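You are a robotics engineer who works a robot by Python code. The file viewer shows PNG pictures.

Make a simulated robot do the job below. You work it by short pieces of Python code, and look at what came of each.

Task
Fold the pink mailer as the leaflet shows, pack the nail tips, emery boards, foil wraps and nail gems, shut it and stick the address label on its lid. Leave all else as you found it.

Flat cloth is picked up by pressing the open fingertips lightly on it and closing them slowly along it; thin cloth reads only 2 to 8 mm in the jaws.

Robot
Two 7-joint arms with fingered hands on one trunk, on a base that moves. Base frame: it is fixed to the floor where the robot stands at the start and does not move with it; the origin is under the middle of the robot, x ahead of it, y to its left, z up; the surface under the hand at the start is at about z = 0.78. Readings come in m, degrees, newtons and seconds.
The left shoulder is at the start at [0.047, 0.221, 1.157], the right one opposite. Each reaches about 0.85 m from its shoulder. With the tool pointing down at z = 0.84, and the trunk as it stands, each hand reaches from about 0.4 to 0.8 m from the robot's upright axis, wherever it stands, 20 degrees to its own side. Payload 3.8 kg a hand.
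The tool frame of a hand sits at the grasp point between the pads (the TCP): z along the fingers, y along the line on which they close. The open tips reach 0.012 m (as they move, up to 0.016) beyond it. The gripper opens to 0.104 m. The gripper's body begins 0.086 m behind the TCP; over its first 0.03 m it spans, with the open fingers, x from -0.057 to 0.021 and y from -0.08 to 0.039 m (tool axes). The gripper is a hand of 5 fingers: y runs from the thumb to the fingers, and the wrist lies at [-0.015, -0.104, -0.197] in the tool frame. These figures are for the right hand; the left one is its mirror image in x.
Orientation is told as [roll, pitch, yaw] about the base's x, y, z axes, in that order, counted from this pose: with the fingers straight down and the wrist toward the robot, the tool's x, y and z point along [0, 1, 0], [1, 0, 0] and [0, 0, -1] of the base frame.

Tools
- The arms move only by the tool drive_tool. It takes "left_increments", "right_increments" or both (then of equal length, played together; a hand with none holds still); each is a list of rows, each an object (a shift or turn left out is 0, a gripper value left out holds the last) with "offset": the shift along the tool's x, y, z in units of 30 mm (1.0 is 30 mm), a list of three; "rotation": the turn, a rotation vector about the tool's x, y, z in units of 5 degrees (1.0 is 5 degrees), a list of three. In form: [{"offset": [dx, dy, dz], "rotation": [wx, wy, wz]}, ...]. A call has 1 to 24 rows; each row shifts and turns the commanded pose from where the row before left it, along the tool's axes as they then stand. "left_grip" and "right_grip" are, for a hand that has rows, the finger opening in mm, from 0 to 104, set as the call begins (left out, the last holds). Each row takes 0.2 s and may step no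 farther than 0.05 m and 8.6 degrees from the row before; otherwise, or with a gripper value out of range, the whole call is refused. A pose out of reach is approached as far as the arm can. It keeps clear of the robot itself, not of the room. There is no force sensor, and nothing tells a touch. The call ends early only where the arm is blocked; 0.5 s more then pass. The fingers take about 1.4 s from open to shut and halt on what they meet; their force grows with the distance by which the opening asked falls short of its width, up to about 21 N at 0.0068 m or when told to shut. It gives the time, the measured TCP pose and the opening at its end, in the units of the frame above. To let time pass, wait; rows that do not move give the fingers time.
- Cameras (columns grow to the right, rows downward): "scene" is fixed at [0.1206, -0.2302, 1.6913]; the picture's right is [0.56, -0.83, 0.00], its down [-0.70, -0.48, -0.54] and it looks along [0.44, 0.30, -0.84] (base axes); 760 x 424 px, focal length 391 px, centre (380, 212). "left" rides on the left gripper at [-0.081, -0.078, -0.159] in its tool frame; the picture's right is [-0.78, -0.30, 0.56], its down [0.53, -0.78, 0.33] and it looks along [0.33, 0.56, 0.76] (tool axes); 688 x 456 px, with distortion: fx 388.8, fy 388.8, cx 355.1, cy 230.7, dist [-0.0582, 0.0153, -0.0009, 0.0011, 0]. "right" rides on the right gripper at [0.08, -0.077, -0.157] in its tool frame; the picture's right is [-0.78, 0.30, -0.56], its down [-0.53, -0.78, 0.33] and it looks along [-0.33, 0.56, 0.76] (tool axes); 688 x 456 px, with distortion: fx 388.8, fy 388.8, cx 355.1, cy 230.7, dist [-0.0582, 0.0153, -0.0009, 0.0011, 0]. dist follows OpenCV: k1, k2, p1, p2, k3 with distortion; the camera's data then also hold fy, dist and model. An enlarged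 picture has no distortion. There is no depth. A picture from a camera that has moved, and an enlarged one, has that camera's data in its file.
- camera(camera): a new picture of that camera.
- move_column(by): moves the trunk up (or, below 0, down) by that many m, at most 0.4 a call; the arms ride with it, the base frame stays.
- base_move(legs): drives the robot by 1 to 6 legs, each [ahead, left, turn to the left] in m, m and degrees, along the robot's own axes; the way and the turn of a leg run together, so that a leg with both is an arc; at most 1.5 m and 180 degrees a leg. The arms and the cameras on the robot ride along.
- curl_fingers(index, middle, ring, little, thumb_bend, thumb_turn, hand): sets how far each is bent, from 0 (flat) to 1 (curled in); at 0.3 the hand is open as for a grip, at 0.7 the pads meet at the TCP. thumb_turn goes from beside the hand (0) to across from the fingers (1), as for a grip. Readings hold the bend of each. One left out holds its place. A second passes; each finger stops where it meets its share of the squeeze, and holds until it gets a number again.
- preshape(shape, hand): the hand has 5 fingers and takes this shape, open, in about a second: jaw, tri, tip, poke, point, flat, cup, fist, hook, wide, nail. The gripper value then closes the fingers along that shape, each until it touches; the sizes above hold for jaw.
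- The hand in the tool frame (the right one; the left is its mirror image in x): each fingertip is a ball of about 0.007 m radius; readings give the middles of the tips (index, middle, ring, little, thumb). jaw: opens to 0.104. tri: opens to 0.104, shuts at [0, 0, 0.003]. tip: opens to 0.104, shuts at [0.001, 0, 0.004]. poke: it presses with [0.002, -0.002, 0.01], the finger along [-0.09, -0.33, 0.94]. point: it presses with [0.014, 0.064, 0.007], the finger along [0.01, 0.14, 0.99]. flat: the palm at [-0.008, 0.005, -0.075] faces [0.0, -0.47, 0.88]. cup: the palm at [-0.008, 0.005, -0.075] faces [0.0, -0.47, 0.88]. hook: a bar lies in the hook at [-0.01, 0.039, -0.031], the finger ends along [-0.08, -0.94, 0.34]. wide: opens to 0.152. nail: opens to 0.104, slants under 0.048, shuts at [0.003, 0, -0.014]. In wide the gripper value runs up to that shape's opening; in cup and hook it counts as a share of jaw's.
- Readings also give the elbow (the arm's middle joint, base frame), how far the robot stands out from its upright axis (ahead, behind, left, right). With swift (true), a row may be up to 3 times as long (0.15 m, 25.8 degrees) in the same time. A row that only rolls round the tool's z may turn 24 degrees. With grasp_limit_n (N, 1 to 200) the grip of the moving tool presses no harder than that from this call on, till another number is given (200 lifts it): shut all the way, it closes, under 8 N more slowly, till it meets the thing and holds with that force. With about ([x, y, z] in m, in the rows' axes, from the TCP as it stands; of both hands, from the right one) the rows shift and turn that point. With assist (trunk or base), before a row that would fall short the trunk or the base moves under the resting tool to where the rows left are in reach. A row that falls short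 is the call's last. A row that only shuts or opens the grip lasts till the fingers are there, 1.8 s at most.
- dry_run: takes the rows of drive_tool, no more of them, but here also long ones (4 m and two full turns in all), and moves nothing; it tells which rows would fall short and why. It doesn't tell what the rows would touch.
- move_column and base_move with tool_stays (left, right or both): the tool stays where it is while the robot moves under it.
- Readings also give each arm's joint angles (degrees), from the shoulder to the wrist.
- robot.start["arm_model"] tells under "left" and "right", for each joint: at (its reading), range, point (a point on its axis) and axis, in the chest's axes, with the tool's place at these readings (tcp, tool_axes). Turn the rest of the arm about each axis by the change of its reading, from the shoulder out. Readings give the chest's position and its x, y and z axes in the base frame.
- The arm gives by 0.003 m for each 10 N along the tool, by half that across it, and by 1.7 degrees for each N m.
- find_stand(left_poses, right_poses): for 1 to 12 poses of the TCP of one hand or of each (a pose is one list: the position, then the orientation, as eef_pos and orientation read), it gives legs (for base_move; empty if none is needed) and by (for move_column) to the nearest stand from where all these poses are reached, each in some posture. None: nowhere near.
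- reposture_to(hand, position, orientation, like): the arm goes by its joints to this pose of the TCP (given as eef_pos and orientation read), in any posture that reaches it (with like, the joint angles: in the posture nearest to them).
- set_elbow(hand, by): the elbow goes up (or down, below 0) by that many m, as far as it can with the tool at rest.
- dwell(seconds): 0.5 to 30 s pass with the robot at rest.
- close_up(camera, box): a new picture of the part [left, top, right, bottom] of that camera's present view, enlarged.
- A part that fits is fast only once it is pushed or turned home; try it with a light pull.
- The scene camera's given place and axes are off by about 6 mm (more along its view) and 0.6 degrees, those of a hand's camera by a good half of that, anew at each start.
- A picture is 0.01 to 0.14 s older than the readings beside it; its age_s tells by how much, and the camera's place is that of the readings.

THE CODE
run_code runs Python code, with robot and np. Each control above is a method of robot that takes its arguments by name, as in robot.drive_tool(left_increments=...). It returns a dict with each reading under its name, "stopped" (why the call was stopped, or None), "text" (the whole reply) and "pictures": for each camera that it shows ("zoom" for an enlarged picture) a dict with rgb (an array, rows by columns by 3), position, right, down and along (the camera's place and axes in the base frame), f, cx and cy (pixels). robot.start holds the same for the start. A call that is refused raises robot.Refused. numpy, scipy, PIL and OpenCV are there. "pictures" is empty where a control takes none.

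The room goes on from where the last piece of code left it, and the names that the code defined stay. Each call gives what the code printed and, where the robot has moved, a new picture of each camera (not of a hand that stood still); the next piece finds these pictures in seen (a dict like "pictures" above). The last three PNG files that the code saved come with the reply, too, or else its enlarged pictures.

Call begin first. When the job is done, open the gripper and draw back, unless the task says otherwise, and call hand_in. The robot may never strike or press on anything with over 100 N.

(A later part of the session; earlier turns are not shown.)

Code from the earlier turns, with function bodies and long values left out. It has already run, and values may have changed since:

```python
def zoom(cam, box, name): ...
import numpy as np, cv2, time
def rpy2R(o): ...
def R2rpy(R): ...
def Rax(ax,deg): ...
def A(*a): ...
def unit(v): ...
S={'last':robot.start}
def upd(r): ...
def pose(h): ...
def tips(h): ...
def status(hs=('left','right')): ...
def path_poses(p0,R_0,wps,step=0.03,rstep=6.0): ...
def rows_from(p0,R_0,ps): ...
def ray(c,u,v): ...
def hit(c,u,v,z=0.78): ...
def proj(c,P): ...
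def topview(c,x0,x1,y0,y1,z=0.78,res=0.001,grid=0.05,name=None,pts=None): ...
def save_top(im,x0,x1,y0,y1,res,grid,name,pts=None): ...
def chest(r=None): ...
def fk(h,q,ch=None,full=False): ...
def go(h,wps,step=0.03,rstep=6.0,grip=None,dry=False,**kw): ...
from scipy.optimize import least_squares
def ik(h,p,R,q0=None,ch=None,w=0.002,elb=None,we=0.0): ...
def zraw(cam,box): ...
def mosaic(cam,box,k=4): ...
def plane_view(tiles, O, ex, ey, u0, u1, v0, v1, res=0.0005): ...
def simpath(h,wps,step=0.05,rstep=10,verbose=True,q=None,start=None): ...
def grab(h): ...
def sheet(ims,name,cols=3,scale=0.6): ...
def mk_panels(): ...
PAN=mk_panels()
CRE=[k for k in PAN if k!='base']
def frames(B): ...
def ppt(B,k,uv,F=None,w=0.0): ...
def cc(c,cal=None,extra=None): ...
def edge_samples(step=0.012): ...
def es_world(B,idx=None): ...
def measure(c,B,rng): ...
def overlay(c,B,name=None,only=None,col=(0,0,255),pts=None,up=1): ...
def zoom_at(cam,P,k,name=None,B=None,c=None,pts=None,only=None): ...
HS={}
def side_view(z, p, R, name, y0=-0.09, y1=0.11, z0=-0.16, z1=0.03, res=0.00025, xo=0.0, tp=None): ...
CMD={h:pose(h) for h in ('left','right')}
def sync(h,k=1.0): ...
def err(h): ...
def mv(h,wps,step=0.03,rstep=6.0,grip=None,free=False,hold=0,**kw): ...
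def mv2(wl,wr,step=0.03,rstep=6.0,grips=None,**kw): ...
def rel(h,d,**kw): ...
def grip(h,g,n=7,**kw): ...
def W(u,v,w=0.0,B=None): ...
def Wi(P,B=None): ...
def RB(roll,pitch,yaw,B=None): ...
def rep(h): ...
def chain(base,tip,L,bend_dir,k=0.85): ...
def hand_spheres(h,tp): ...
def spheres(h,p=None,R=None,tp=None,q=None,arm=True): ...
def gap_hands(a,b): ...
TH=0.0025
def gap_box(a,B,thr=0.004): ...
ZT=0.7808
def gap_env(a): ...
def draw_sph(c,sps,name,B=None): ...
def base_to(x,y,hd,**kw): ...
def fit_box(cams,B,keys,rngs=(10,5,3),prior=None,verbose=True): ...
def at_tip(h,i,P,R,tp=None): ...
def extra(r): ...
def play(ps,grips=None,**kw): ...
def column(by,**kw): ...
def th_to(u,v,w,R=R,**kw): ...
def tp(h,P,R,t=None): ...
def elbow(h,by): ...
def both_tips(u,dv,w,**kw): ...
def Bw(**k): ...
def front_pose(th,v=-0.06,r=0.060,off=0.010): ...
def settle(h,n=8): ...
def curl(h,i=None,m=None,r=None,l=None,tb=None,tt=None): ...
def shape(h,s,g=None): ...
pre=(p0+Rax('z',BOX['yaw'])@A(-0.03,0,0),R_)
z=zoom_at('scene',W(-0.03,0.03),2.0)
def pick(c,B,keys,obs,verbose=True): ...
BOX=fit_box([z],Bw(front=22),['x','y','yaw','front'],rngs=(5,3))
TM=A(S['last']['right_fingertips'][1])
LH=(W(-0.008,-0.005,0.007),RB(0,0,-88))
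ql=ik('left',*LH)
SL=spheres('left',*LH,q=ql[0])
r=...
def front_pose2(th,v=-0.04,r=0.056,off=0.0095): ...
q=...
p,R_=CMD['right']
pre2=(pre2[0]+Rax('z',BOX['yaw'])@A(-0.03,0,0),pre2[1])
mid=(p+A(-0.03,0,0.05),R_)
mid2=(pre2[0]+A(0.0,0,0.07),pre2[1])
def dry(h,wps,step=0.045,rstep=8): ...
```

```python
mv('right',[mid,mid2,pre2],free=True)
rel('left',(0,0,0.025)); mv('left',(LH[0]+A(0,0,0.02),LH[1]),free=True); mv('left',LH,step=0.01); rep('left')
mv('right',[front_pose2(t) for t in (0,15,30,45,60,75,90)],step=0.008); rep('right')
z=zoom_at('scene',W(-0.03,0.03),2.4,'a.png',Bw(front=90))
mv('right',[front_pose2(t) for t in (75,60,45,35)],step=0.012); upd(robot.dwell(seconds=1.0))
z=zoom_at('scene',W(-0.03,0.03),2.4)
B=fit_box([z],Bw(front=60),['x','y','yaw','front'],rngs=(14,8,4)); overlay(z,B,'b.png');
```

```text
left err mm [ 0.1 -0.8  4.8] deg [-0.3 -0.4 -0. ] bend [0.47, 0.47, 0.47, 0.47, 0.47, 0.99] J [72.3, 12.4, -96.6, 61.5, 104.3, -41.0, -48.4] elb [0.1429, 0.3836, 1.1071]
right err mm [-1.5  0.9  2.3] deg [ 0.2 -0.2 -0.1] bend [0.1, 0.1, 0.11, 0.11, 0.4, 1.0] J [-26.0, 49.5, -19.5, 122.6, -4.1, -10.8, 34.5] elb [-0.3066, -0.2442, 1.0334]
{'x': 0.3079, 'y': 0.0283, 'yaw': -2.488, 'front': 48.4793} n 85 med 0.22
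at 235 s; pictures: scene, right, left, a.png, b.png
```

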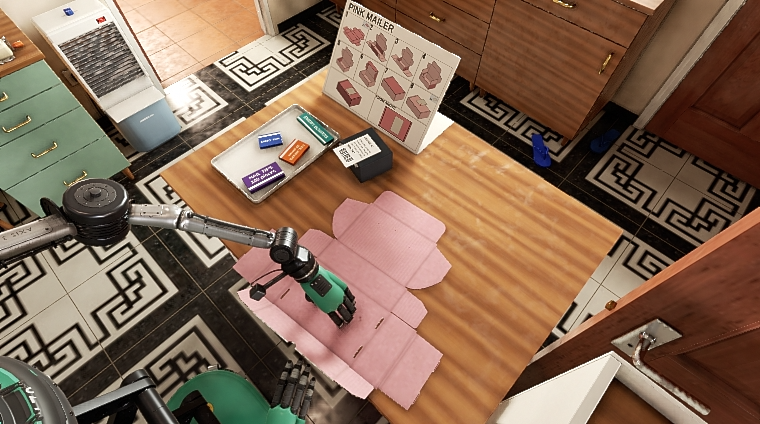

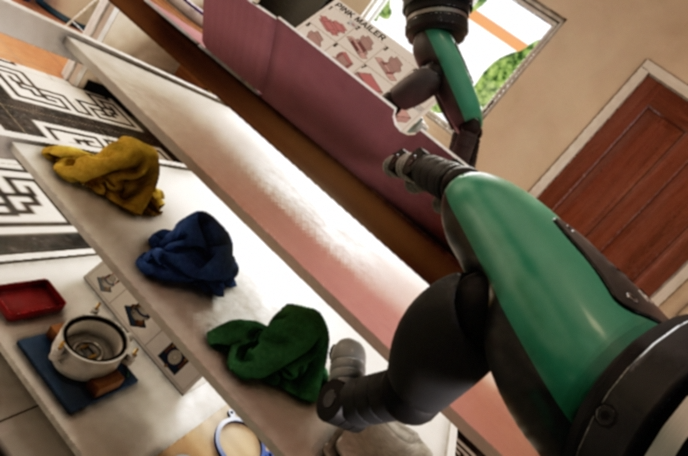

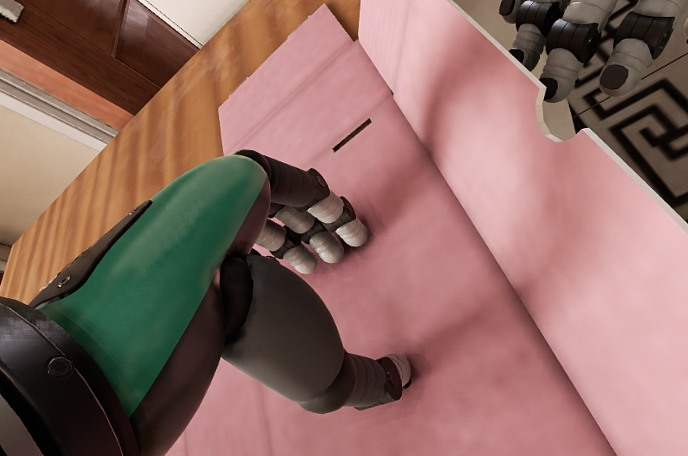

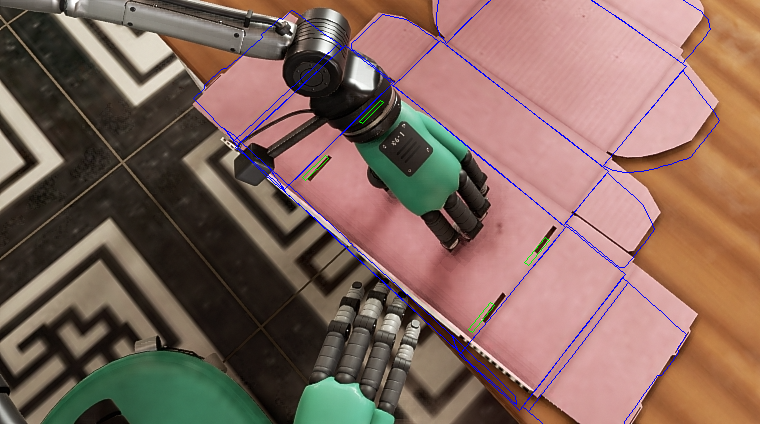

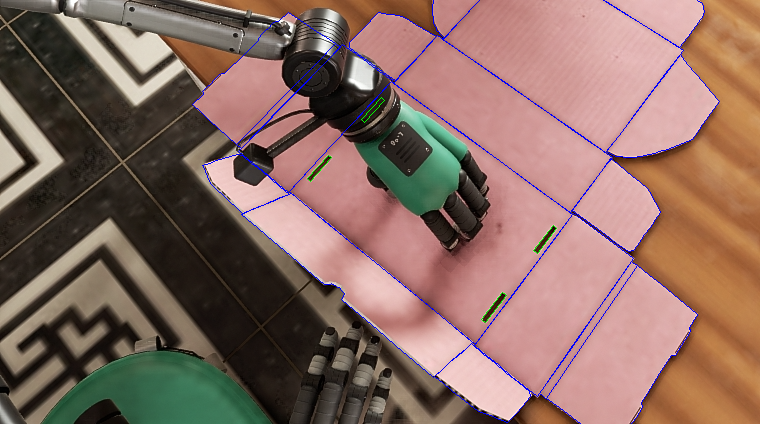

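```python
BOX=B
LH=(W(0.0,-0.012,0.006),RB(0,0,-88))
rel('left',(0,0,0.02)); mv('left',(LH[0]+A(0,0,0.015),LH[1]),free=True); mv('left',LH,step=0.01); rep('left')
def front_pose2(th,v=-0.022,r=0.057,off=0.0105):
    P=ppt(Bw(front=th),'front',[(-0.076-r,v)],w=-off)[0]
    return at_tip('right',1,P,RB(0,np.interp(th,[15,60,120],[-45,-35,-15]),18),TM)
dry('right',[front_pose2(t) for t in (35,60,90,120)])
mv('right',front_pose2(33),free=True)
mv('right',[front_pose2(t) for t in (45,60,75,90,100,110)],step=0.008); rep('right'); rep('left')
z=zoom_at('scene',W(-0.03,0.03),2.4)
B=fit_box([z],Bw(front=105),['x','y','yaw'],rngs=(12,8,4)); overlay(z,B,'a.png')
c=grab('left'); overlay(c,B,'b.png',up=1.5);
```

```text
left err mm [ 0.4 -0.4  4.5] deg [-0.2 -0.2 -0.1] bend [0.48, 0.48, 0.47, 0.47, 0.48, 1.0] J [71.3, 8.9, -94.5, 55.0, 104.0, -41.8, -48.5] elb [0.1399, 0.3681, 1.1055]
right 6 every row is in reach
right err mm [-0.2  1.3  0.4] deg [-0.   0.   0.3] bend [0.1, 0.08, 0.09, 0.11, 0.4, 1.0] J [-16.7, 42.4, -24.1, 127.0, 3.4, -35.1, 27.5] elb [-0.2804, -0.2197, 1.0024]
left err mm [ 1.3 -0.3  4.5] deg [-0.4 -0.2 -0. ] bend [0.47, 0.46, 0.47, 0.47, 0.47, 1.0] J [71.4, 9.0, -94.5, 55.4, 103.8, -41.6, -48.3] elb [0.1425, 0.3686, 1.1074]
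{'x': 0.3099, 'y': 0.0279, 'yaw': -2.742} n 58 med 0.17
at 242 s; pictures: scene, right, left, a.png, b.png
```

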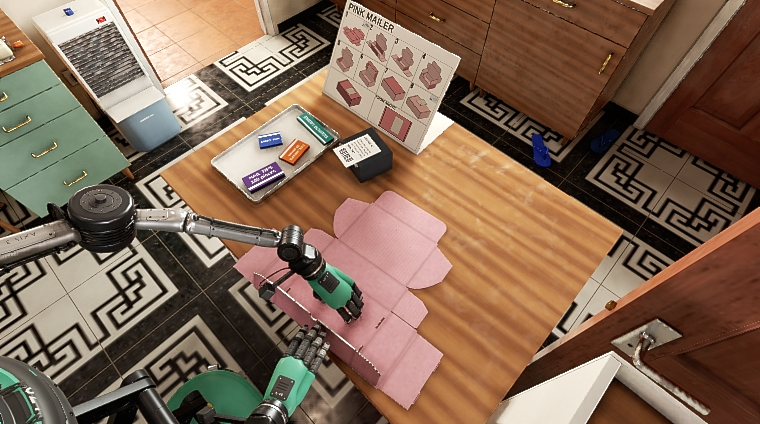

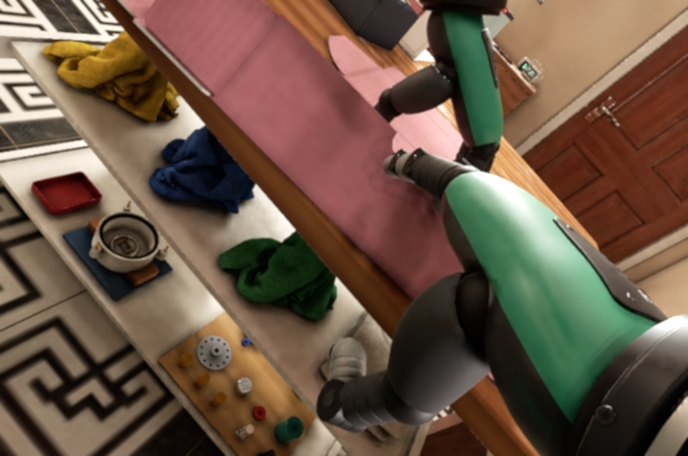

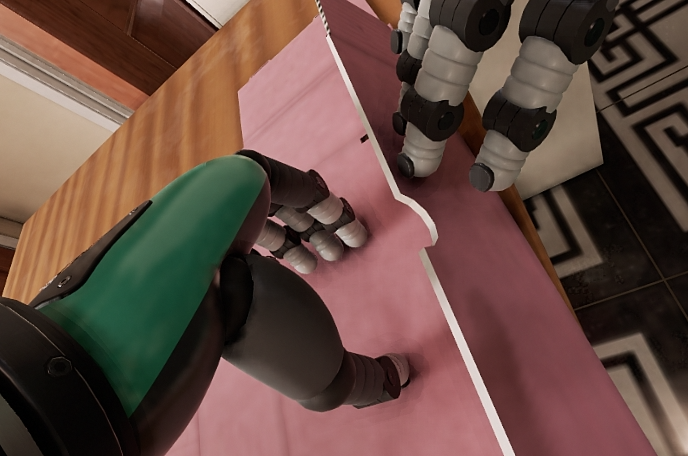

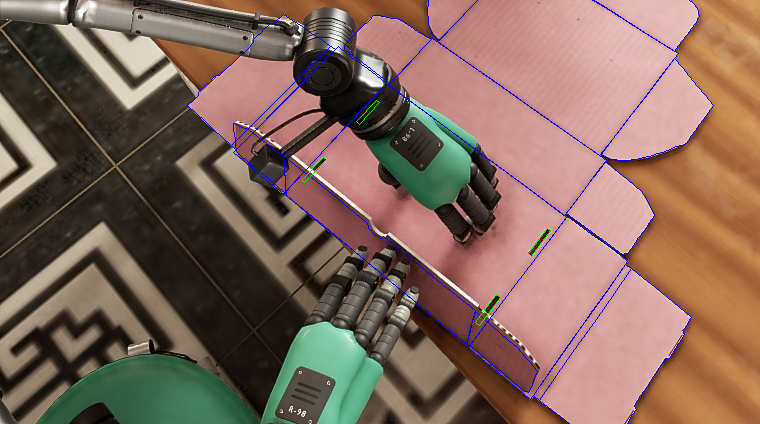

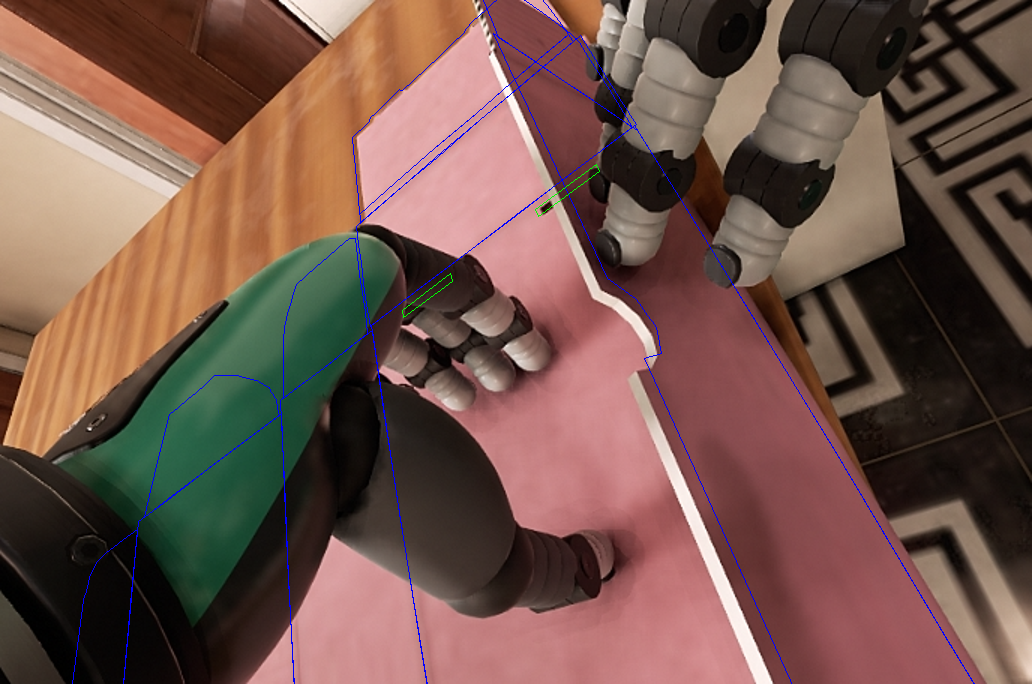

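```python
def frames(B):
    sc_=B.get('scale',1.0)
    F={'base':(Rax('z',B['yaw'])@Rax('y',B.get('pitch',0))@Rax('x',B.get('roll',0)),A(B['x'],B['y'],B['z']))}
    for k in CRE:
        R,t=F[PAN[k]['par']]; (a,b),(c,d)=PAN[k]['h']; pt=A(a*sc_,b*sc_,-TH/2)
        Ri=Rax((c,d,0),B.get(k,0.0)); F[k]=(R@Ri,t+R@(pt-Ri@pt))
    return F
from scipy.ndimage import map_coordinates, gaussian_filter
def edge_pts(k,idx=None,step=0.003):
    pts=A(PAN[k]['pts']); out=[]
    for i in (idx if idx is not None else range(len(pts)-1)):
        a,b=pts[i],pts[(i+1)%len(pts)]; n=max(1,int(np.linalg.norm(b-a)/step))
        out+= [a+(b-a)*(j+.5)/n for j in range(n)]
    return np.array(out)
def greymap(c):
    if '_g' not in c:
        im=gaussian_filter(c['rgb'].astype(np.float32),(0.6,0.6,0))+4
        g=np.clip((im[...,1]/im[...,0]-0.78)/0.12,0,1)*(im[...,0]>60)
        c['_g']=g
    return c['_g']
def scan(cams,B,key,lo,hi,panel=None,idx=None,step=0.25,top=3):
    if isinstance(cams,dict): cams=[cams]
    panel=panel or key; uv=edge_pts(panel,idx); angs=np.arange(lo,hi,step); sc_=[]
    ks=[cc(c) for c in cams]
    for a in angs:
        B2=dict(B); B2[key]=a; F=frames(B2); s=0
        for c,k in zip(cams,ks):
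            g=greymap(c); f=lambda w:map_coordinates(g,(proj(k,ppt(B2,panel,uv,F,w=w))-0.5).T[::-1],order=1,cval=0)
            s+=np.clip(f(-TH/2)-0.5*(f(-TH/2+0.003)+f(-TH/2-0.003)),-0.3,1).mean()
        sc_.append(s)
    sc_=gaussian_filter(np.array(sc_),0.6/step); pk=[i for i in range(1,len(angs)-1) if sc_[i]>=sc_[i-1] and sc_[i]>sc_[i+1]]
    pk=sorted(pk,key=lambda i:-sc_[i])[:top]; print(key,[(round(angs[i],1),round(sc_[i],2)) for i in pk])
    return float(angs[pk[0]]) if pk else None
BOX=B
scan(z,BOX,'front',80,130); scan(c,BOX,'front',80,130)
def release_measure(back):
    mv('right',[front_pose2(t) for t in back],step=0.012); upd(robot.dwell(seconds=0.5))
    return scan(grab('left'),BOX,'front',55,110)
release_measure((95,80,62))
upd(robot.dwell(seconds=5)); scan(grab('left'),BOX,'front',55,110)
mv('right',[front_pose2(t) for t in (75,90,100,109)],step=0.008); scan(grab('left'),BOX,'front',80,130)
upd(robot.dwell(seconds=12)); scan(grab('left'),BOX,'front',80,130)
release_measure((95,80,62))
```

```text
front [(np.float64(109.0), np.float32(0.5)), (np.float64(81.5), np.float32(0.07)), (np.float64(96.5), np.float32(0.03))]
front [(np.float64(108.5), np.float32(0.41)), (np.float64(81.2), np.float32(0.05)), (np.float64(85.5), np.float32(0.02))]
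front [(np.float64(67.8), np.float32(0.22)), (np.float64(56.5), np.float32(0.03)), (np.float64(82.5), np.float32(0.02))]
front [(np.float64(66.5), np.float32(0.23)), (np.float64(81.5), np.float32(0.02)), (np.float64(61.5), np.float32(0.02))]
front [(np.float64(106.5), np.float32(0.4)), (np.float64(84.2), np.float32(0.04)), (np.float64(92.8), np.float32(0.03))]
front [(np.float64(107.2), np.float32(0.4)), (np.float64(84.2), np.float32(0.04)), (np.float64(93.2), np.float32(0.03))]
front [(np.float64(84.2), np.float32(0.38)), (np.float64(76.2), np.float32(0.03)), (np.float64(58.5), np.float32(0.02))]
at 265 s; pictures: scene, right
```

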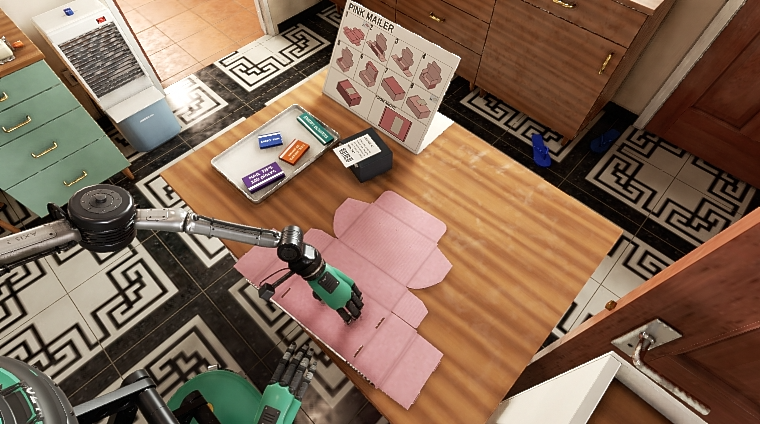

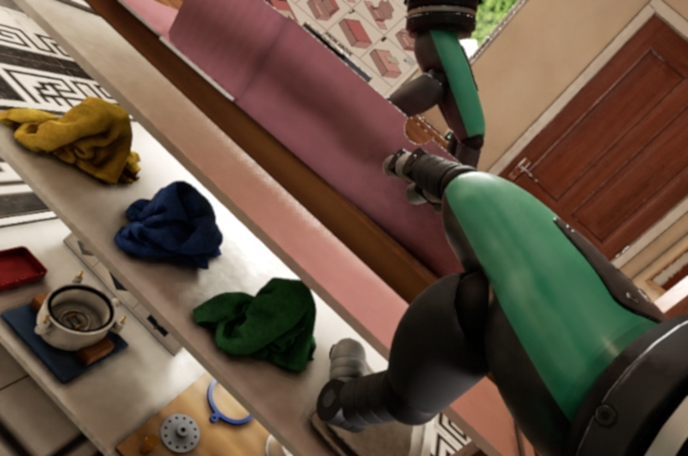

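```python
upd(robot.dwell(seconds=10)); scan(grab('left'),BOX,'front',55,110)
mv('right',[front_pose2(t) for t in (75,90,100)],step=0.008); scan(grab('left'),BOX,'front',80,130)
upd(robot.dwell(seconds=30)); scan(grab('left'),BOX,'front',80,130)
release_measure((90,80,70))
upd(robot.dwell(seconds=10)); c=grab('left'); a=scan(c,BOX,'front',55,110)
z=zoom_at('scene',W(-0.03,0.03),2.4)
BOX=fit_box([z],Bw(front=a),['x','y','yaw'],rngs=(8,4)); overlay(z,BOX,'a.png'); scan(c,BOX,'front',55,110); overlay(c,BOX,'b.png');
```

```text
front [(np.float64(84.5), np.float32(0.38)), (np.float64(76.5), np.float32(0.02)), (np.float64(59.0), np.float32(0.02))]
front [(np.float64(99.8), np.float32(0.42)), (np.float64(85.8), np.float32(0.04)), (np.float64(89.5), np.float32(0.01))]
front [(np.float64(99.0), np.float32(0.42)), (np.float64(85.0), np.float32(0.03)), (np.float64(88.5), np.float32(0.01))]
front [(np.float64(85.0), np.float32(0.39)), (np.float64(77.0), np.float32(0.03)), (np.float64(65.0), np.float32(0.03))]
front [(np.float64(85.0), np.float32(0.4)), (np.float64(77.0), np.float32(0.03)), (np.float64(60.2), np.float32(0.02))]
{'x': 0.3103, 'y': 0.028, 'yaw': -2.7033} n 57 med 0.16
front [(np.float64(84.5), np.float32(0.4)), (np.float64(76.5), np.float32(0.03)), (np.float64(64.5), np.float32(0.02))]
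at 318 s; pictures: scene, right, a.png, b.png
```

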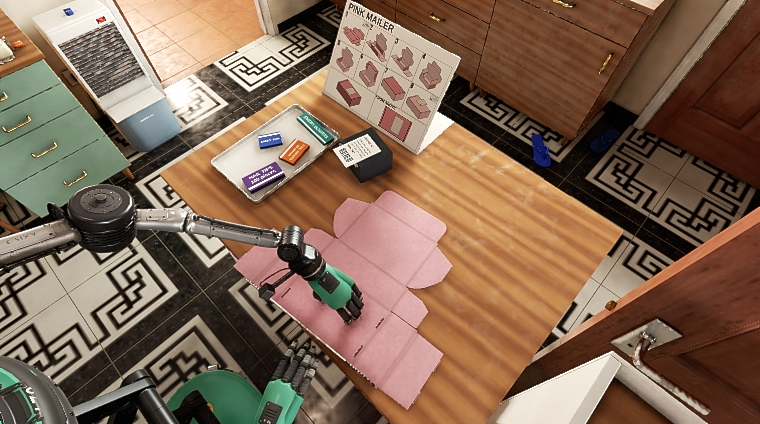

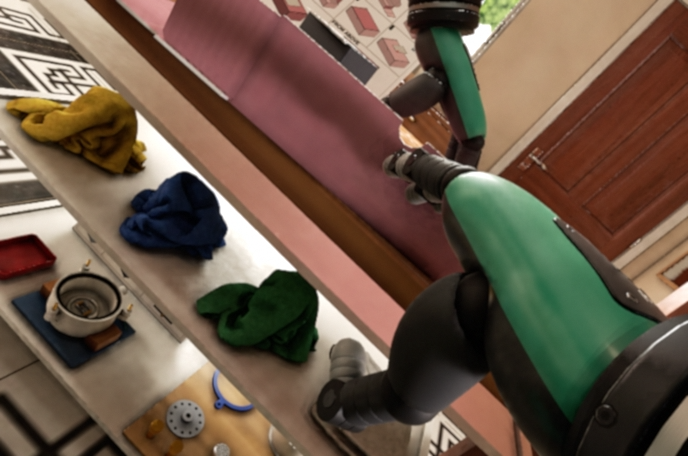

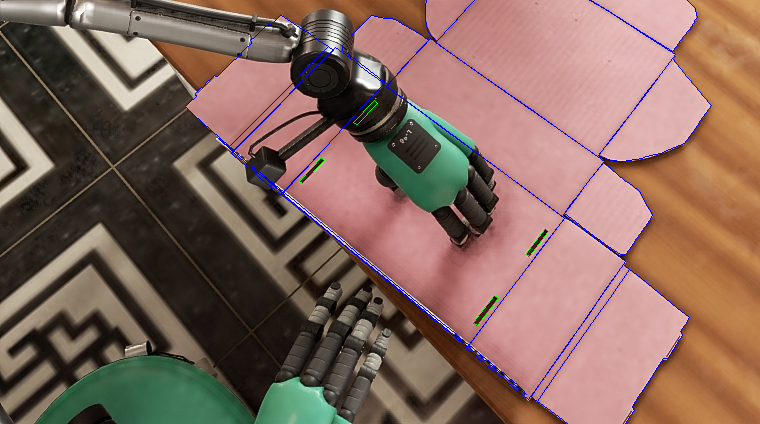

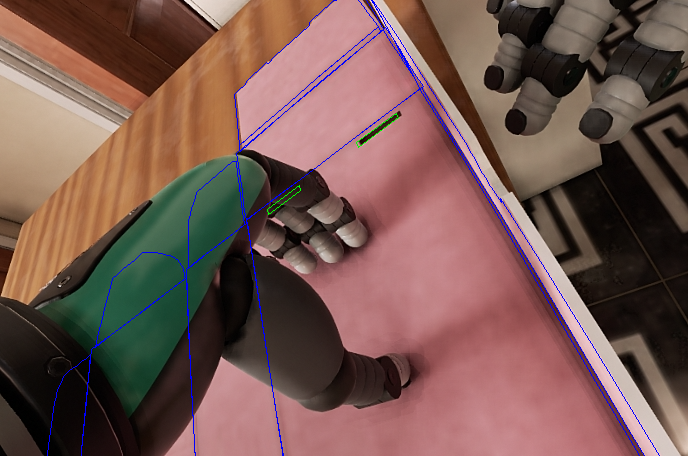

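```python
zl=zoom_at('left',ppt(BOX,'front',[(-0.148,0.02)])[0],3,'a.png',BOX,only=['front'])
scan(zl,BOX,'front',70,100)
zs=zoom_at('scene',ppt(BOX,'front',[(-0.148,-0.09)])[0],6,'b.png',BOX,only=['front','fearR'])
scan(zs,BOX,'front',70,100); print(BOX)
```

```text
front [(np.float64(84.5), np.float32(0.12)), (np.float64(76.8), np.float32(0.02)), (np.float64(79.8), np.float32(0.0))]
front [(np.float64(85.8), np.float32(0.38)), (np.float64(98.5), np.float32(0.01)), (np.float64(95.8), np.float32(0.01))]
{'x': 0.31032864776897146, 'y': 0.0280207762607487, 'z': 0.7835, 'yaw': -2.703297841100682, 'scale': np.float64(1.0023729707538986), 'front': 85.0, 'back': 0.0, 'lid': 0.0, 'tuck': 0.0, 'fearL': 0.0, 'bearL': 0.0, 'dustL': 0.0, 'sideL': 0.0, 'innerL': 0.0, 'fearR': 0.0, 'bearR': 0.0, 'dustR': 0.0, 'sideR': 0.0, 'innerR': 0.0, 'spineL': 0.0, 'spineR': 0.0}
at 318 s; pictures: a.png, b.png
```

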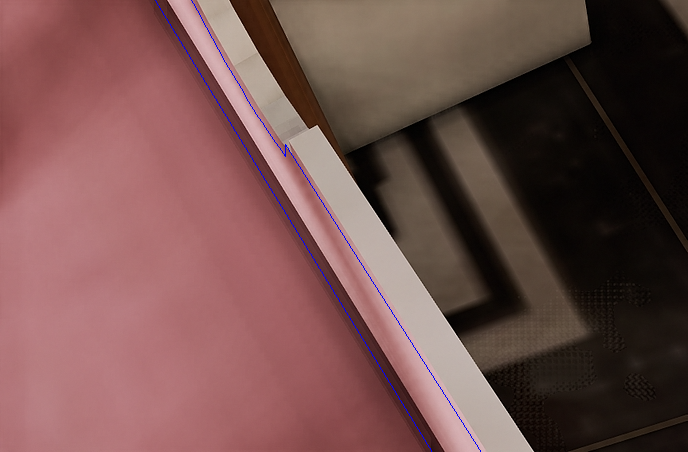

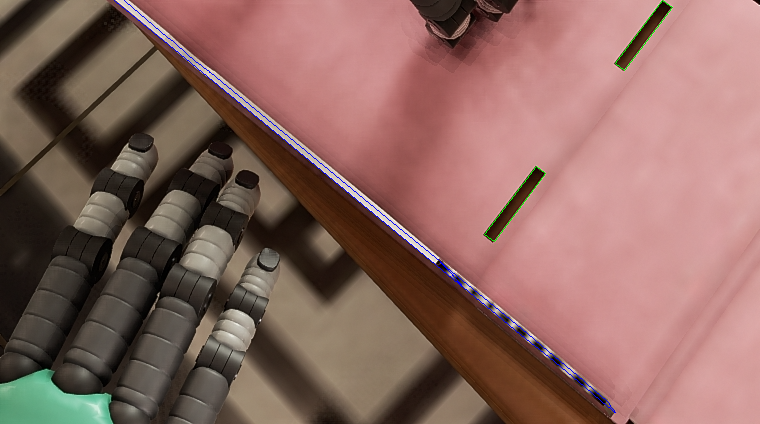

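```python
mv('right',[front_pose2(t) for t in (80,90,100,112)],step=0.008); scan(grab('left'),BOX,'front',90,130)
upd(robot.dwell(seconds=12)); scan(grab('left'),BOX,'front',90,130)
a=release_measure((100,85,70))
upd(robot.dwell(seconds=3)); 
z=zoom_at('scene',W(-0.03,0.03),2.4)
BOX=fit_box([z],Bw(front=a),['x','y','yaw'],rngs=(8,4)); BOX['front']=scan([z,grab('left')],BOX,'front',70,110)
```

```text
front [(np.float64(111.2), np.float32(0.4)), (np.float64(95.0), np.float32(0.05)), (np.float64(116.5), np.float32(0.01))]
front [(np.float64(112.0), np.float32(0.4)), (np.float64(96.2), np.float32(0.04)), (np.float64(117.8), np.float32(0.01))]
front [(np.float64(87.8), np.float32(0.6)), (np.float64(76.5), np.float32(0.04)), (np.float64(80.8), np.float32(0.03))]
{'x': 0.3106, 'y': 0.0281, 'yaw': -2.7376} n 63 med 0.2
front [(np.float64(88.2), np.float32(0.89)), (np.float64(81.2), np.float32(0.1)), (np.float64(94.8), np.float32(0.04))]
at 338 s; pictures: scene, 337_zoom.png
```

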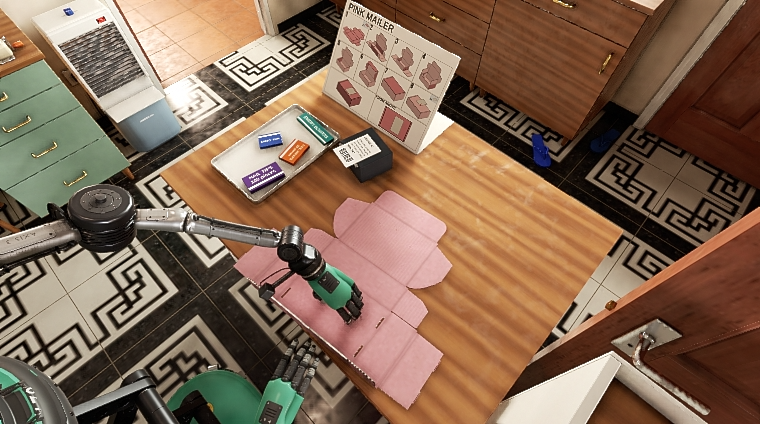

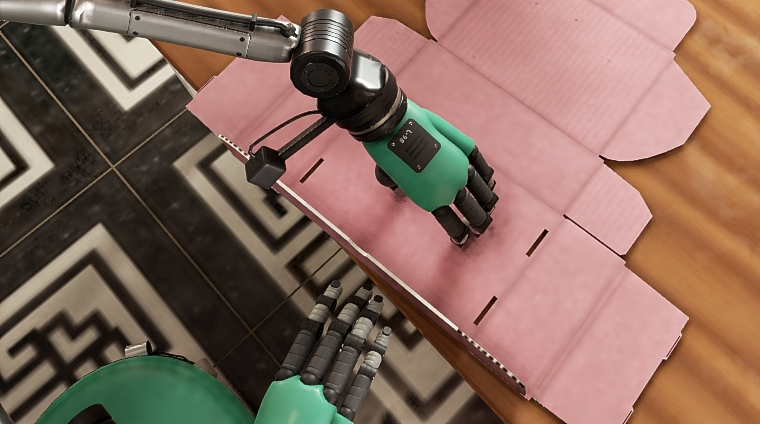

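```python
rel('left',(0,0,0.03)); rel('left',(0,0.04,0.11),free=True)
print(S['last']['chest position'],S['last']['chest axes'],S['last']['robot x, y, heading'])
zt=zoom_at('scene',A(0.62,0.38,0.8),3.0,'a.png')
k=cc(zt)
im=plane_view([k],[0,0,0.80],[1,0,0],[0,1,0],0.38,0.88,0.08,0.66,0.0006); save_top(im,0.38,0.88,0.08,0.66,0.0006,0.05,'b.png')
c=seen['scene']; c=dict(c); c['cam']='scene'
print([hit(cc(c),*q,0.2) for q in [(275,400),(240,360),(200,375)]])
```

```text
[-0.2027, 0.1827, 1.2234] [[0.9849, -0.1585, -0.0704], [0.1589, 0.9873, 0.0002], [0.0695, -0.0113, 0.9975]] [-0.1945, 0.1824, -9.0]
[array([0.06  , 0.1561, 0.2   ]), array([0.0861, 0.3517, 0.2   ]), array([-0.0315,  0.4323,  0.2   ])]
at 340 s; pictures: scene, left, a.png, b.png
```

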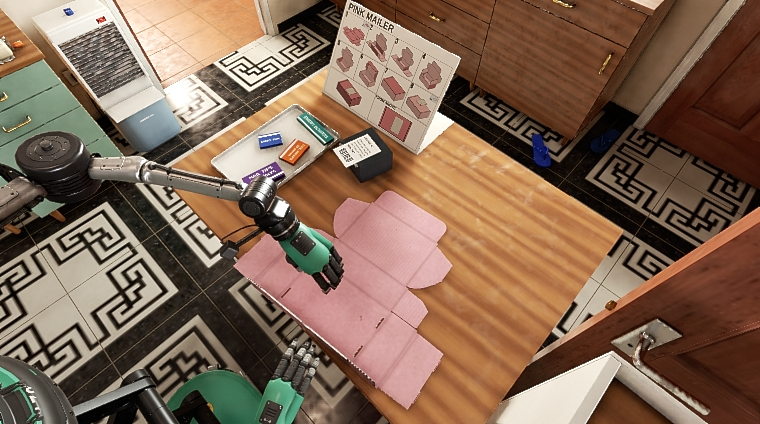

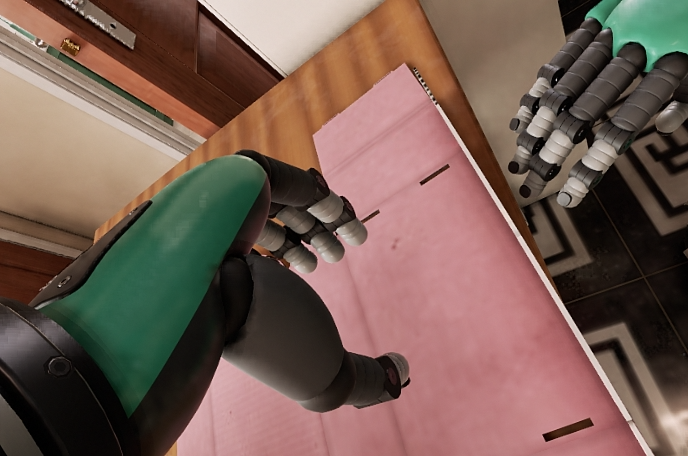

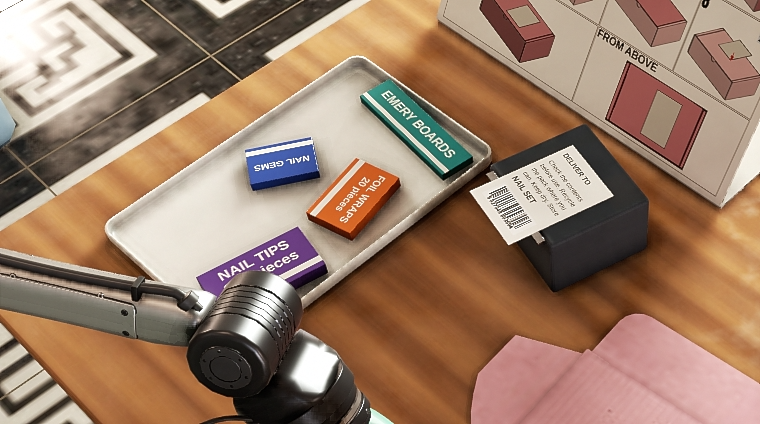

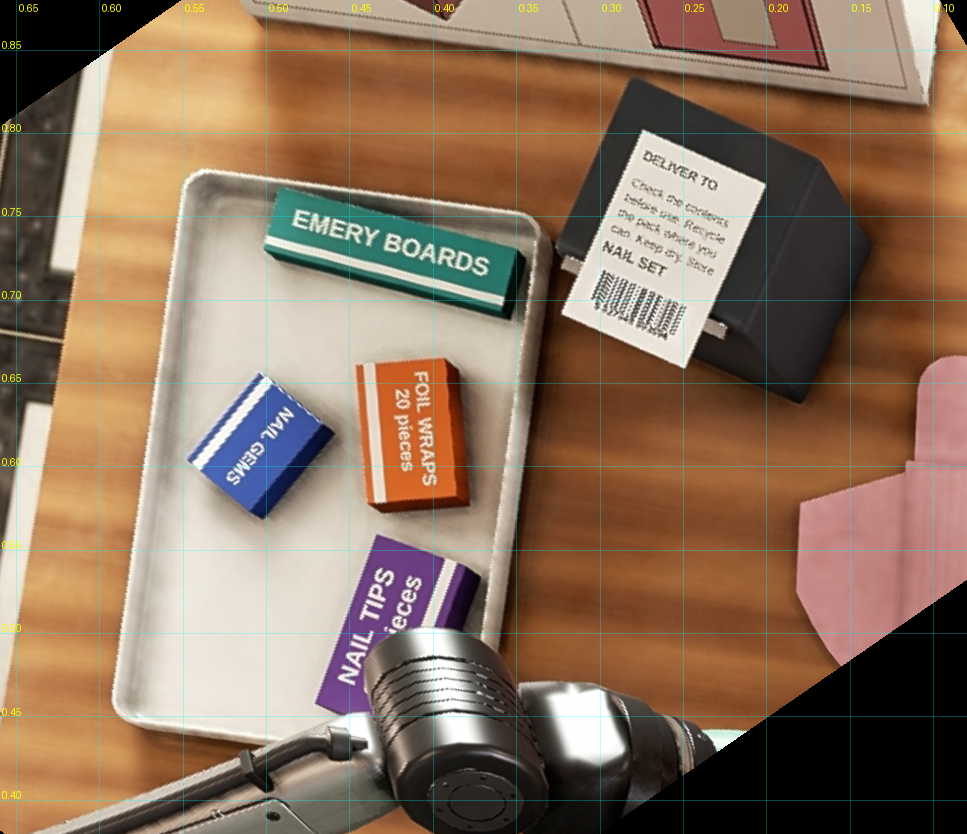

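```python
def poly_dist(P,poly):
    A_=A(poly); B_=np.roll(A_,-1,0); d=B_-A_
    tt=np.clip(((P[:,None,:2]-A_)*d).sum(2)/(d*d).sum(1),0,1); de=np.linalg.norm(P[:,None,:2]-(A_+tt[...,None]*d),axis=2).min(1)
    x,y=P[:,0:1],P[:,1:2]; ins=(((A_[:,1]>y)!=(B_[:,1]>y))&(x<d[:,0]*(y-A_[:,1])/(d[:,1]+1e-12)+A_[:,0])).sum(1)%2==1
    de[ins]=0; return de
OBS={'tray':([(0.415,0.37),(0.75,0.325),(0.78,0.55),(0.445,0.595)],0.812),
     'disp':([(0.645,0.185),(0.75,0.14),(0.795,0.25),(0.69,0.295),(0.65,0.28)],0.858),
     'leaflet':([(0.825,0.10),(1.0,0.08),(1.05,0.5),(0.875,0.53)],1.1)}
def gap_env(a,thr=0.004):
    C,r=a[1],a[2]; out=[]
    on=(C[:,0]>0.227+0.182*C[:,1]-r)&(C[:,1]<0.72)
    g=np.where(on,C[:,2]-r-ZT,1); i=g.argmin()
    if g[i]<thr: out.append('table:%s %.0f'%(a[0][i],g[i]*1000))
    g=np.where(C[:,0]<0.65,C[:,1]-r-(-0.40-0.06*(C[:,0]-0.0)),1); i=g.argmin()
    if g[i]<0.04: out.append('CABINET:%s %.0f'%(a[0][i],g[i]*1000))
    for n,(poly,zt_) in OBS.items():
        g=np.hypot(poly_dist(C,poly),np.maximum(C[:,2]-zt_,0))-r; i=g.argmin()
        if g[i]<0.015: out.append('%s:%s %.0f'%(n.upper(),a[0][i],g[i]*1000))
    return out
def stand_ch(x,y,hd,z):
    zs=[0.93,1.10,1.1616,1.2234,1.312,1.385]
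    off=np.interp(z,zs,[0.10,0.028,0.008,-0.008,-0.025,-0.03]); pit=np.interp(z,zs,[24,11.5,7.5,4.05,0.93,0])
    Rz=Rax('z',hd); return (A(x,y,z)+Rz@A(off,0,0), Rz@Rax('y',pit))
def check(h,seq,tp=None,ch=None,q=None,other=None,thr=0.003,label=None):
    """seq: list of (label,(p,R),B)"""
    for lab,tg,B in seq:
        q,e,er,pts=ik(h,*tg,q,ch)
        N,C,r=spheres(h,*tg,tp=tp,arm=False)
        ex=[('forearm',pts[5]+(pts[3]-pts[5])*t,0.028) for t in np.linspace(0,1,14)]+[('elbow',pts[3],0.066)]
        a=(N+[x[0] for x in ex],np.vstack([C,[x[1] for x in ex]]),np.r_[r,[x[2] for x in ex]])
        print(lab,q.round(0),'' if e<0.001 and er<0.5 else 'UNREACH %.3f %.1f'%(e,er),'elb',pts[3].round(2),gap_hands(a,other) if other is not None else '',gap_env(a),gap_box(a,B,thr) if B else '')
    return q
def mirror_tips(t): return A(t)*A(-1,1,1)
TIPS={'flat':HS[('flat',None)]['tips'],'jaw104':HS[('jaw',104)]['tips'],'jaw4':A([[0.0059,0.0093,0.0045],[-0.0104,0.0094,0.0038],[-0.0283,0.0109,0.0002],[-0.0417,0.0117,-0.0116],[0.0001,-0.0085,0.0035]]),'point':HS[('point',None)]['tips'],'poke':A([[0.0022,-0.0003,0.0036],[-0.0092,-0.0031,-0.0418],[-0.0246,-0.0073,-0.0512],[-0.0376,-0.0082,-0.0577],[0.0114,0.0012,-0.0386]])}
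def jaw_tips(g): 
    t=(g-4)/100; return TIPS['jaw4']*(1-t)+TIPS['jaw104']*t
def T_(h,n): 
    t=jaw_tips(n) if not isinstance(n,str) else TIPS[n]
    return mirror_tips(t) if h=='left' else t
def tilt(B,deg,uvw):
    """box turned about the line along v through the given point (front up for deg>0)"""
    B2=dict(B); P=W(*uvw,B=B); B2['pitch']=deg
    R1=frames(B2)['base'][0]; o=P-R1@A(uvw); B2['x'],B2['y'],B2['z']=map(float,o); return B2
BA=Bw(yaw=-9.0,x=0.315,y=0.02)
ch=stand_ch(-0.09,0.24,-35,1.2234)
def on_base(B,uvw,rpy):
    R,t=frames(B)['base']; return (t+R@A(uvw), R@rpy2R(rpy))
print('right pinch')
check('right',[(d,on_base(tilt(BA,d,(0.362,0,-TH)),(-0.077,-0.03,0.045),(0,-10,0)),tilt(BA,d,(0.362,0,-TH))) for d in (0,10,20)],T_('right',4),ch)
print('left under wing')
tl=T_('left','flat')
def wing_pose(B,back,u=0.24,vin=0.135,pitch=-20,yaw=-75,off=0.022):
    P=ppt(dict(B,back=back),'lid',[(u,vin)],w=-off)[0]
    return at_tip('left',1,P,RB(0,pitch,yaw,B),tl[1])
Bt=tilt(BA,20,(0.362,0,-TH))
R_=RB(0,-20,-75,BA)
check('left',[('in',at_tip('left',1,W(0.235,0.135,0.007,BA),R_,tl[1]),Bt)]+[(b,wing_pose(BA,b),dict(BA,back=b)) for b in (15,30,60,85)],tl,ch,thr=0.01)
print('right hold')
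for rp in ((0,0,75),(0,-15,60),(0,-15,85)):
    check('right',[(b,(W(0.0,0.03,0.008,BA),RB(*rp,BA)),dict(BA,back=b,lid=l)) for b,l in ((85,20),(112,0))],T_('right',70),ch,thr=0.01)
```

```text
right pinch
0 [  1.  17. -36. 120.  -0. -62.  16.]  elb [-0.22 -0.02  0.94]  [] ['front:thumb3(out) -1']
10 [ 15.   9. -35. 121.   6. -89.  14.]  elb [-0.14 -0.03  0.94]  [] ['front:thumb3(out) -1']
20 [  33.   -1.  -32.  111.   11. -109.   13.]  elb [-0.05 -0.03  0.98]  [] ['front:thumb3(out) -1']
left under wing
in [ 38.  49. -54.  50. 140. -46. -99.]  elb [0.29 0.49 1.06]  ['table:ring3 0'] ['dustL:middle1(out) 4']
15 [ 39.  50. -54.  52. 139. -45. -97.]  elb [0.29 0.5  1.06]  [] ['dustL:middle2(out) -8']
30 [ 38.  59. -55.  66. 138. -41. -90.]  elb [0.29 0.53 1.09]  [] ['dustL:middle2(out) -8']
60 [ 36.  76. -56.  92. 140. -31. -80.]  elb [0.27 0.59 1.15]  [] ['dustL:middle1(in) -8']
85 [ 33.  89. -59. 111. 147. -22. -82.]  elb [0.25 0.63 1.2 ]  [] ['dustL:index3(in) -4']
right hold
85 [ 45.   9. -55.  70.  69. -70. -61.]  elb [-0.04 -0.09  1.01]  ['table:middle3 -0'] ['base:middle3(in) -3']
112 [ 45.   9. -55.  70.  69. -70. -61.]  elb [-0.04 -0.09  1.01]  ['table:middle3 -0'] ['base:middle3(in) -3', 'back:little1(out) -8', 'lid:wrist(in) -32', 'tuck:wrist(in) -34', 'dustR:wrist(in) -1']
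85 [ 27.   8. -36.  79.  64. -64. -62.]  elb [-0.09 -0.06  0.96]  ['table:thumb3 -10'] ['base:thumb3(in) -8']
112 [ 27.   8. -36.  79.  64. -64. -62.]  elb [-0.09 -0.06  0.96]  ['table:thumb3 -10'] ['base:thumb3(in) -8', 'back:little2(out) -8', 'lid:little1(in) -9']
85 [ 59.  13. -77.  57. -67.  62.  92.]  elb [-0.01 -0.13  1.06]  ['table:thumb3 -10'] ['base:thumb3(in) -8']
112 [ 59.  13. -77.  57. -67.  62.  92.]  elb [-0.01 -0.13  1.06]  ['table:thumb3 -10'] ['base:thumb3(in) -8', 'back:little2(in) -3', 'lid:wrist(in) -29', 'tuck:wrist(in) -1', 'dustR:wrist(in) -35']
at 340 s; pictures: none, as the robot has not moved
```

```python
def panel_gaps(C,r,B,keys,F=None):
    F=F or frames(B); G=[]
    for k in keys:
        R,t=F[k]; L=(C-t)@R; de=poly_dist(L,PAN[k]['pts']); dz=np.maximum(np.abs(L[:,2]+TH/2)-TH/2,0); G.append(np.hypot(de,dz)-r)
    return np.array(G)
def touch(h,R,tp,B,keys,i,P,dirn,back=0.08,fwd=0.03,verbose=False):
    """hand with tip i at P slid along dirn till it first meets the panels"""
    N,C,r=spheres(h,*at_tip(h,i,P,R,tp[i]),tp=tp,arm=False); F=frames(B); s=-back; dirn=unit(dirn)
    for it in range(200):
        G=panel_gaps(C+dirn*s,r,B,keys,F); g=G.min()
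        if g<1e-4 or s>fwd: break
        s+=max(g*0.9,5e-5)
    k,j=np.unravel_index(G.argmin(),G.shape)
    if verbose: 
        Rk,tk=F[keys[k]]; print('   touch',keys[k],N[j],'s %.3f'%s,((C[j]+dirn*s-tk)@Rk).round(3))
    return at_tip(h,i,A(P)+dirn*s,R,tp[i])
def wing_pose(B,b,tp,verbose=False):
    B2=dict(B,back=b); F=frames(B2)
    R=RB(0,np.interp(b,[0,30,85],[-20,-25,-30]),np.interp(b,[0,20,60,90],[-78,-82,-100,-105]),B)
    return touch('left',R,tp,B2,['lid','dustL','back','bearL','tuck'],1,ppt(B2,'lid',[(0.235,0.130)],F)[0],F['lid'][0][:,2],verbose=verbose)
ch=stand_ch(-0.07,0.25,-38,1.2)
check('left',[(b,wing_pose(BA,b,tl,True),dict(BA,back=b)) for b in (12,20,30,45,60,75,90)],tl,ch,thr=0.01)
check('right',[(d,on_base(tilt(BA,d,(0.362,0,-TH)),(-0.077,-0.03,0.045),(0,-10-d,0)),tilt(BA,d,(0.362,0,-TH))) for d in (0,10,20)],T_('right',4),ch)
check('right',[(b,(W(u,0.05,0.008,BA),RB(0,-2,70,BA)),dict(BA,back=b,lid=l)) for u,b,l in ((0.02,0,0),(0.0,85,20),(-0.03,112,0))],T_('right',50),ch,thr=0.01)
```

```text
touch dustL index1 s -0.049 [ 0.217  0.169 -0.011]
   touch dustL index1 s -0.050 [ 0.223  0.17  -0.011]
   touch dustL index1 s -0.049 [ 0.232  0.173 -0.011]
   touch dustL index1 s -0.044 [ 0.245  0.176 -0.01 ]
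   touch dustL index2 s -0.035 [ 0.25   0.169 -0.011]
   touch dustL index2 s -0.031 [ 0.248  0.157 -0.011]
   touch dustL index3 s -0.029 [ 0.236  0.147 -0.01 ]
12 [  37.   50.  -52.   49.  143.  -50. -105.]  elb [0.32 0.49 1.03]  ['table:ring3 -22', 'TRAY:wrist -10'] ['dustL:index1(out) 0']
20 [  38.   51.  -51.   51.  143.  -52. -104.]  elb [0.32 0.49 1.04]  ['table:ring3 -0', 'TRAY:wrist 3'] ['dustL:index1(out) 0']
30 [  41.   52.  -52.   50.  143.  -59. -104.]  elb [0.33 0.49 1.05]  [] ['dustL:index1(out) 0']
45 [  43.   56.  -52.   54.  142.  -65. -103.]  elb [0.34 0.5  1.06]  [] ['dustL:index1(out) 0']
60 [  44.   60.  -52.   62.  142.  -69. -101.]  elb [0.34 0.52 1.08]  [] ['dustL:index2(out) 0']
75 [  39.   67.  -50.   74.  147.  -66. -101.]  elb [0.33 0.55 1.1 ]  [] ['dustL:index2(out) 0']
90 [  35.   74.  -50.   84.  151.  -63. -102.]  elb [0.32 0.58 1.12]  [] ['dustL:index3(out) 0']
0 [  2.  19. -36. 126.   3. -65.  15.]  elb [-0.22 -0.01  0.91]  [] ['front:thumb3(out) -1']
10 [ 11.  14. -35. 131.   6. -80.  14.]  elb [-0.17 -0.02  0.91]  [] ['front:thumb3(out) -2']
20 [ 23.   7. -34. 129.   9. -93.  13.]  elb [-0.1  -0.03  0.93]  [] ['front:thumb3(out) -4']
0 [ 34.  -5. -34.  74.  47. -82. -63.]  elb [-0.03 -0.01  0.95]  ['table:thumb3 -1'] ['base:thumb3(in) -4']
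85 [ 31.  -2. -35.  80.  47. -84. -62.]  elb [-0.04 -0.01  0.94]  ['table:thumb3 -1'] ['base:thumb3(in) -4']
112 [ 26.   1. -35.  89.  47. -85. -60.]  elb [-0.07 -0.01  0.93]  ['table:thumb3 -1'] ['base:thumb3(in) -4', 'front:thumb1(in) 8', 'lid:wrist(in) 8', 'tuck:wrist(in) 5']
at 340 s; pictures: none, as the robot has not moved
```

```python
mv('right',[(CMD['right'][0]+A(-0.01,0,0.12),None),(A(0.22,0.0,0.97),RB(0,-15,15))],free=True)
mv('left',(A(0.30,0.30,1.0),RB(0,-15,-45)),free=True)
shape('right','jaw',45); shape('left','flat')
print(S['last']['left_fingertips'])
base_to(-0.085,0.235,-37)
column(-0.02); status()
```

```text
errs {'right': array([-86.2,   1.5, -66.4])}
Traceback (most recent call last):
  File "code55", line 2, in <module>
    mv('right',[(CMD['right'][0]+A(-0.01,0,0.12),None),(A(0.22,0.0,0.97),RB(0,-15,15))],free=True)
    ~~^^^^^^^^^^^^^^^^^^^^^^^^^^^^^^^^^^^^^^^^^^^^^^^^^^^^^^^^^^^^^^^^^^^^^^^^^^^^^^^^^^^^^^^^^^^^
  File "code27", line 29, in mv
    r=play({h:ps},{h:grip},**kw)
  File "code32", line 20, in play
    raise RuntimeError('stopped: '+str(r['stopped'])+str(ex))
RuntimeError: stopped: None[]
at 342 s; pictures: scene, right
```

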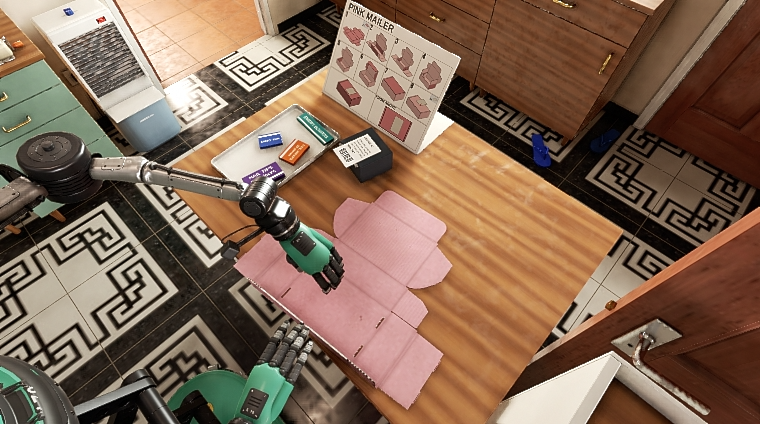

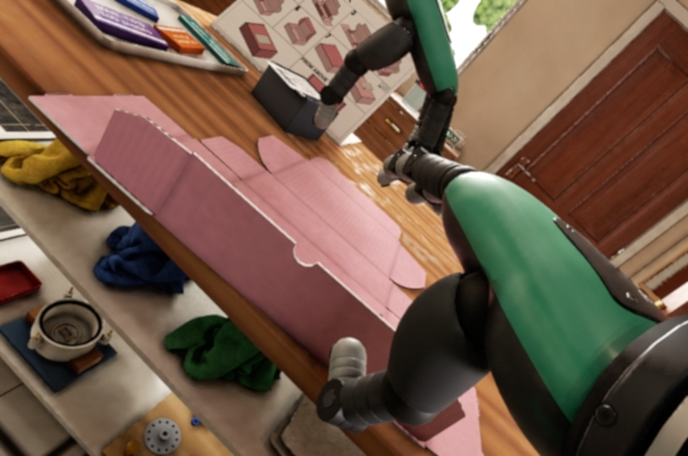

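```python
print(S['last']['text'])
dry('right',(A(0.24,0.0,0.97),RB(0,-15,15)))
```

```text
time_s: 341.9
left_eef_pos: [0.3061, 0.0591, 0.9274]
left_orientation: [0.0, -0.1, -90.5]
left_opening: 0.0585
left_shape: jaw
left_bend: [0.47, 0.47, 0.47, 0.47, 0.48, 1.0]
left_fingertips: [[-0.0058, 0.0373, 0.0038], [0.0115, 0.0366, 0.0041], [0.0268, 0.0373, 0.0006], [0.0432, 0.0389, -0.0118], [-0.0003, -0.0376, 0.0033]]
left_joint angles: [85.8, 24.3, -93.9, 79.2, 104.1, -49.1, -34.7]
left_elbow: [0.1598, 0.4419, 1.1763]
right_eef_pos: [0.1338, 0.0015, 0.9036]
right_orientation: [-0.1, -30.1, 15.0]
right_opening: 0.1014
right_shape: fingers
right_bend: [0.1, 0.12, 0.1, 0.11, 0.4, 1.0]
right_fingertips: [[0.0111, 0.0857, -0.0143], [-0.0155, 0.0891, -0.0043], [-0.0311, 0.086, -0.0145], [-0.0485, 0.0702, -0.03], [0.0008, -0.0302, -0.015]]
right_joint angles: [-31.5, 47.7, -13.1, 143.9, -9.6, -31.0, 40.2]
right_elbow: [-0.3238, -0.2328, 1.0404]
right hand out of reach, approached as far as the arm can: row 6 (row 6: joint 4 at its end (1 is at the shoulder); short by 0.012 m and 2.0 degrees)
right joints allow a turn about the tool's z of: [0.0, -40.0]
trunk travel left (down, up): [-0.294, 0.163]
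robot x, y, heading: [-0.1944, 0.1824, -9.0]
stands out: [0.579, 0.327, 0.383, 0.509]
chest position: [-0.2018, 0.1821, 1.2233]
chest axes: [[0.9848, -0.1584, -0.0715], [0.1588, 0.9873, 0.0], [0.0705, -0.0114, 0.9974]]
right 3 every row is in reach
at 342 s; pictures: scene
```

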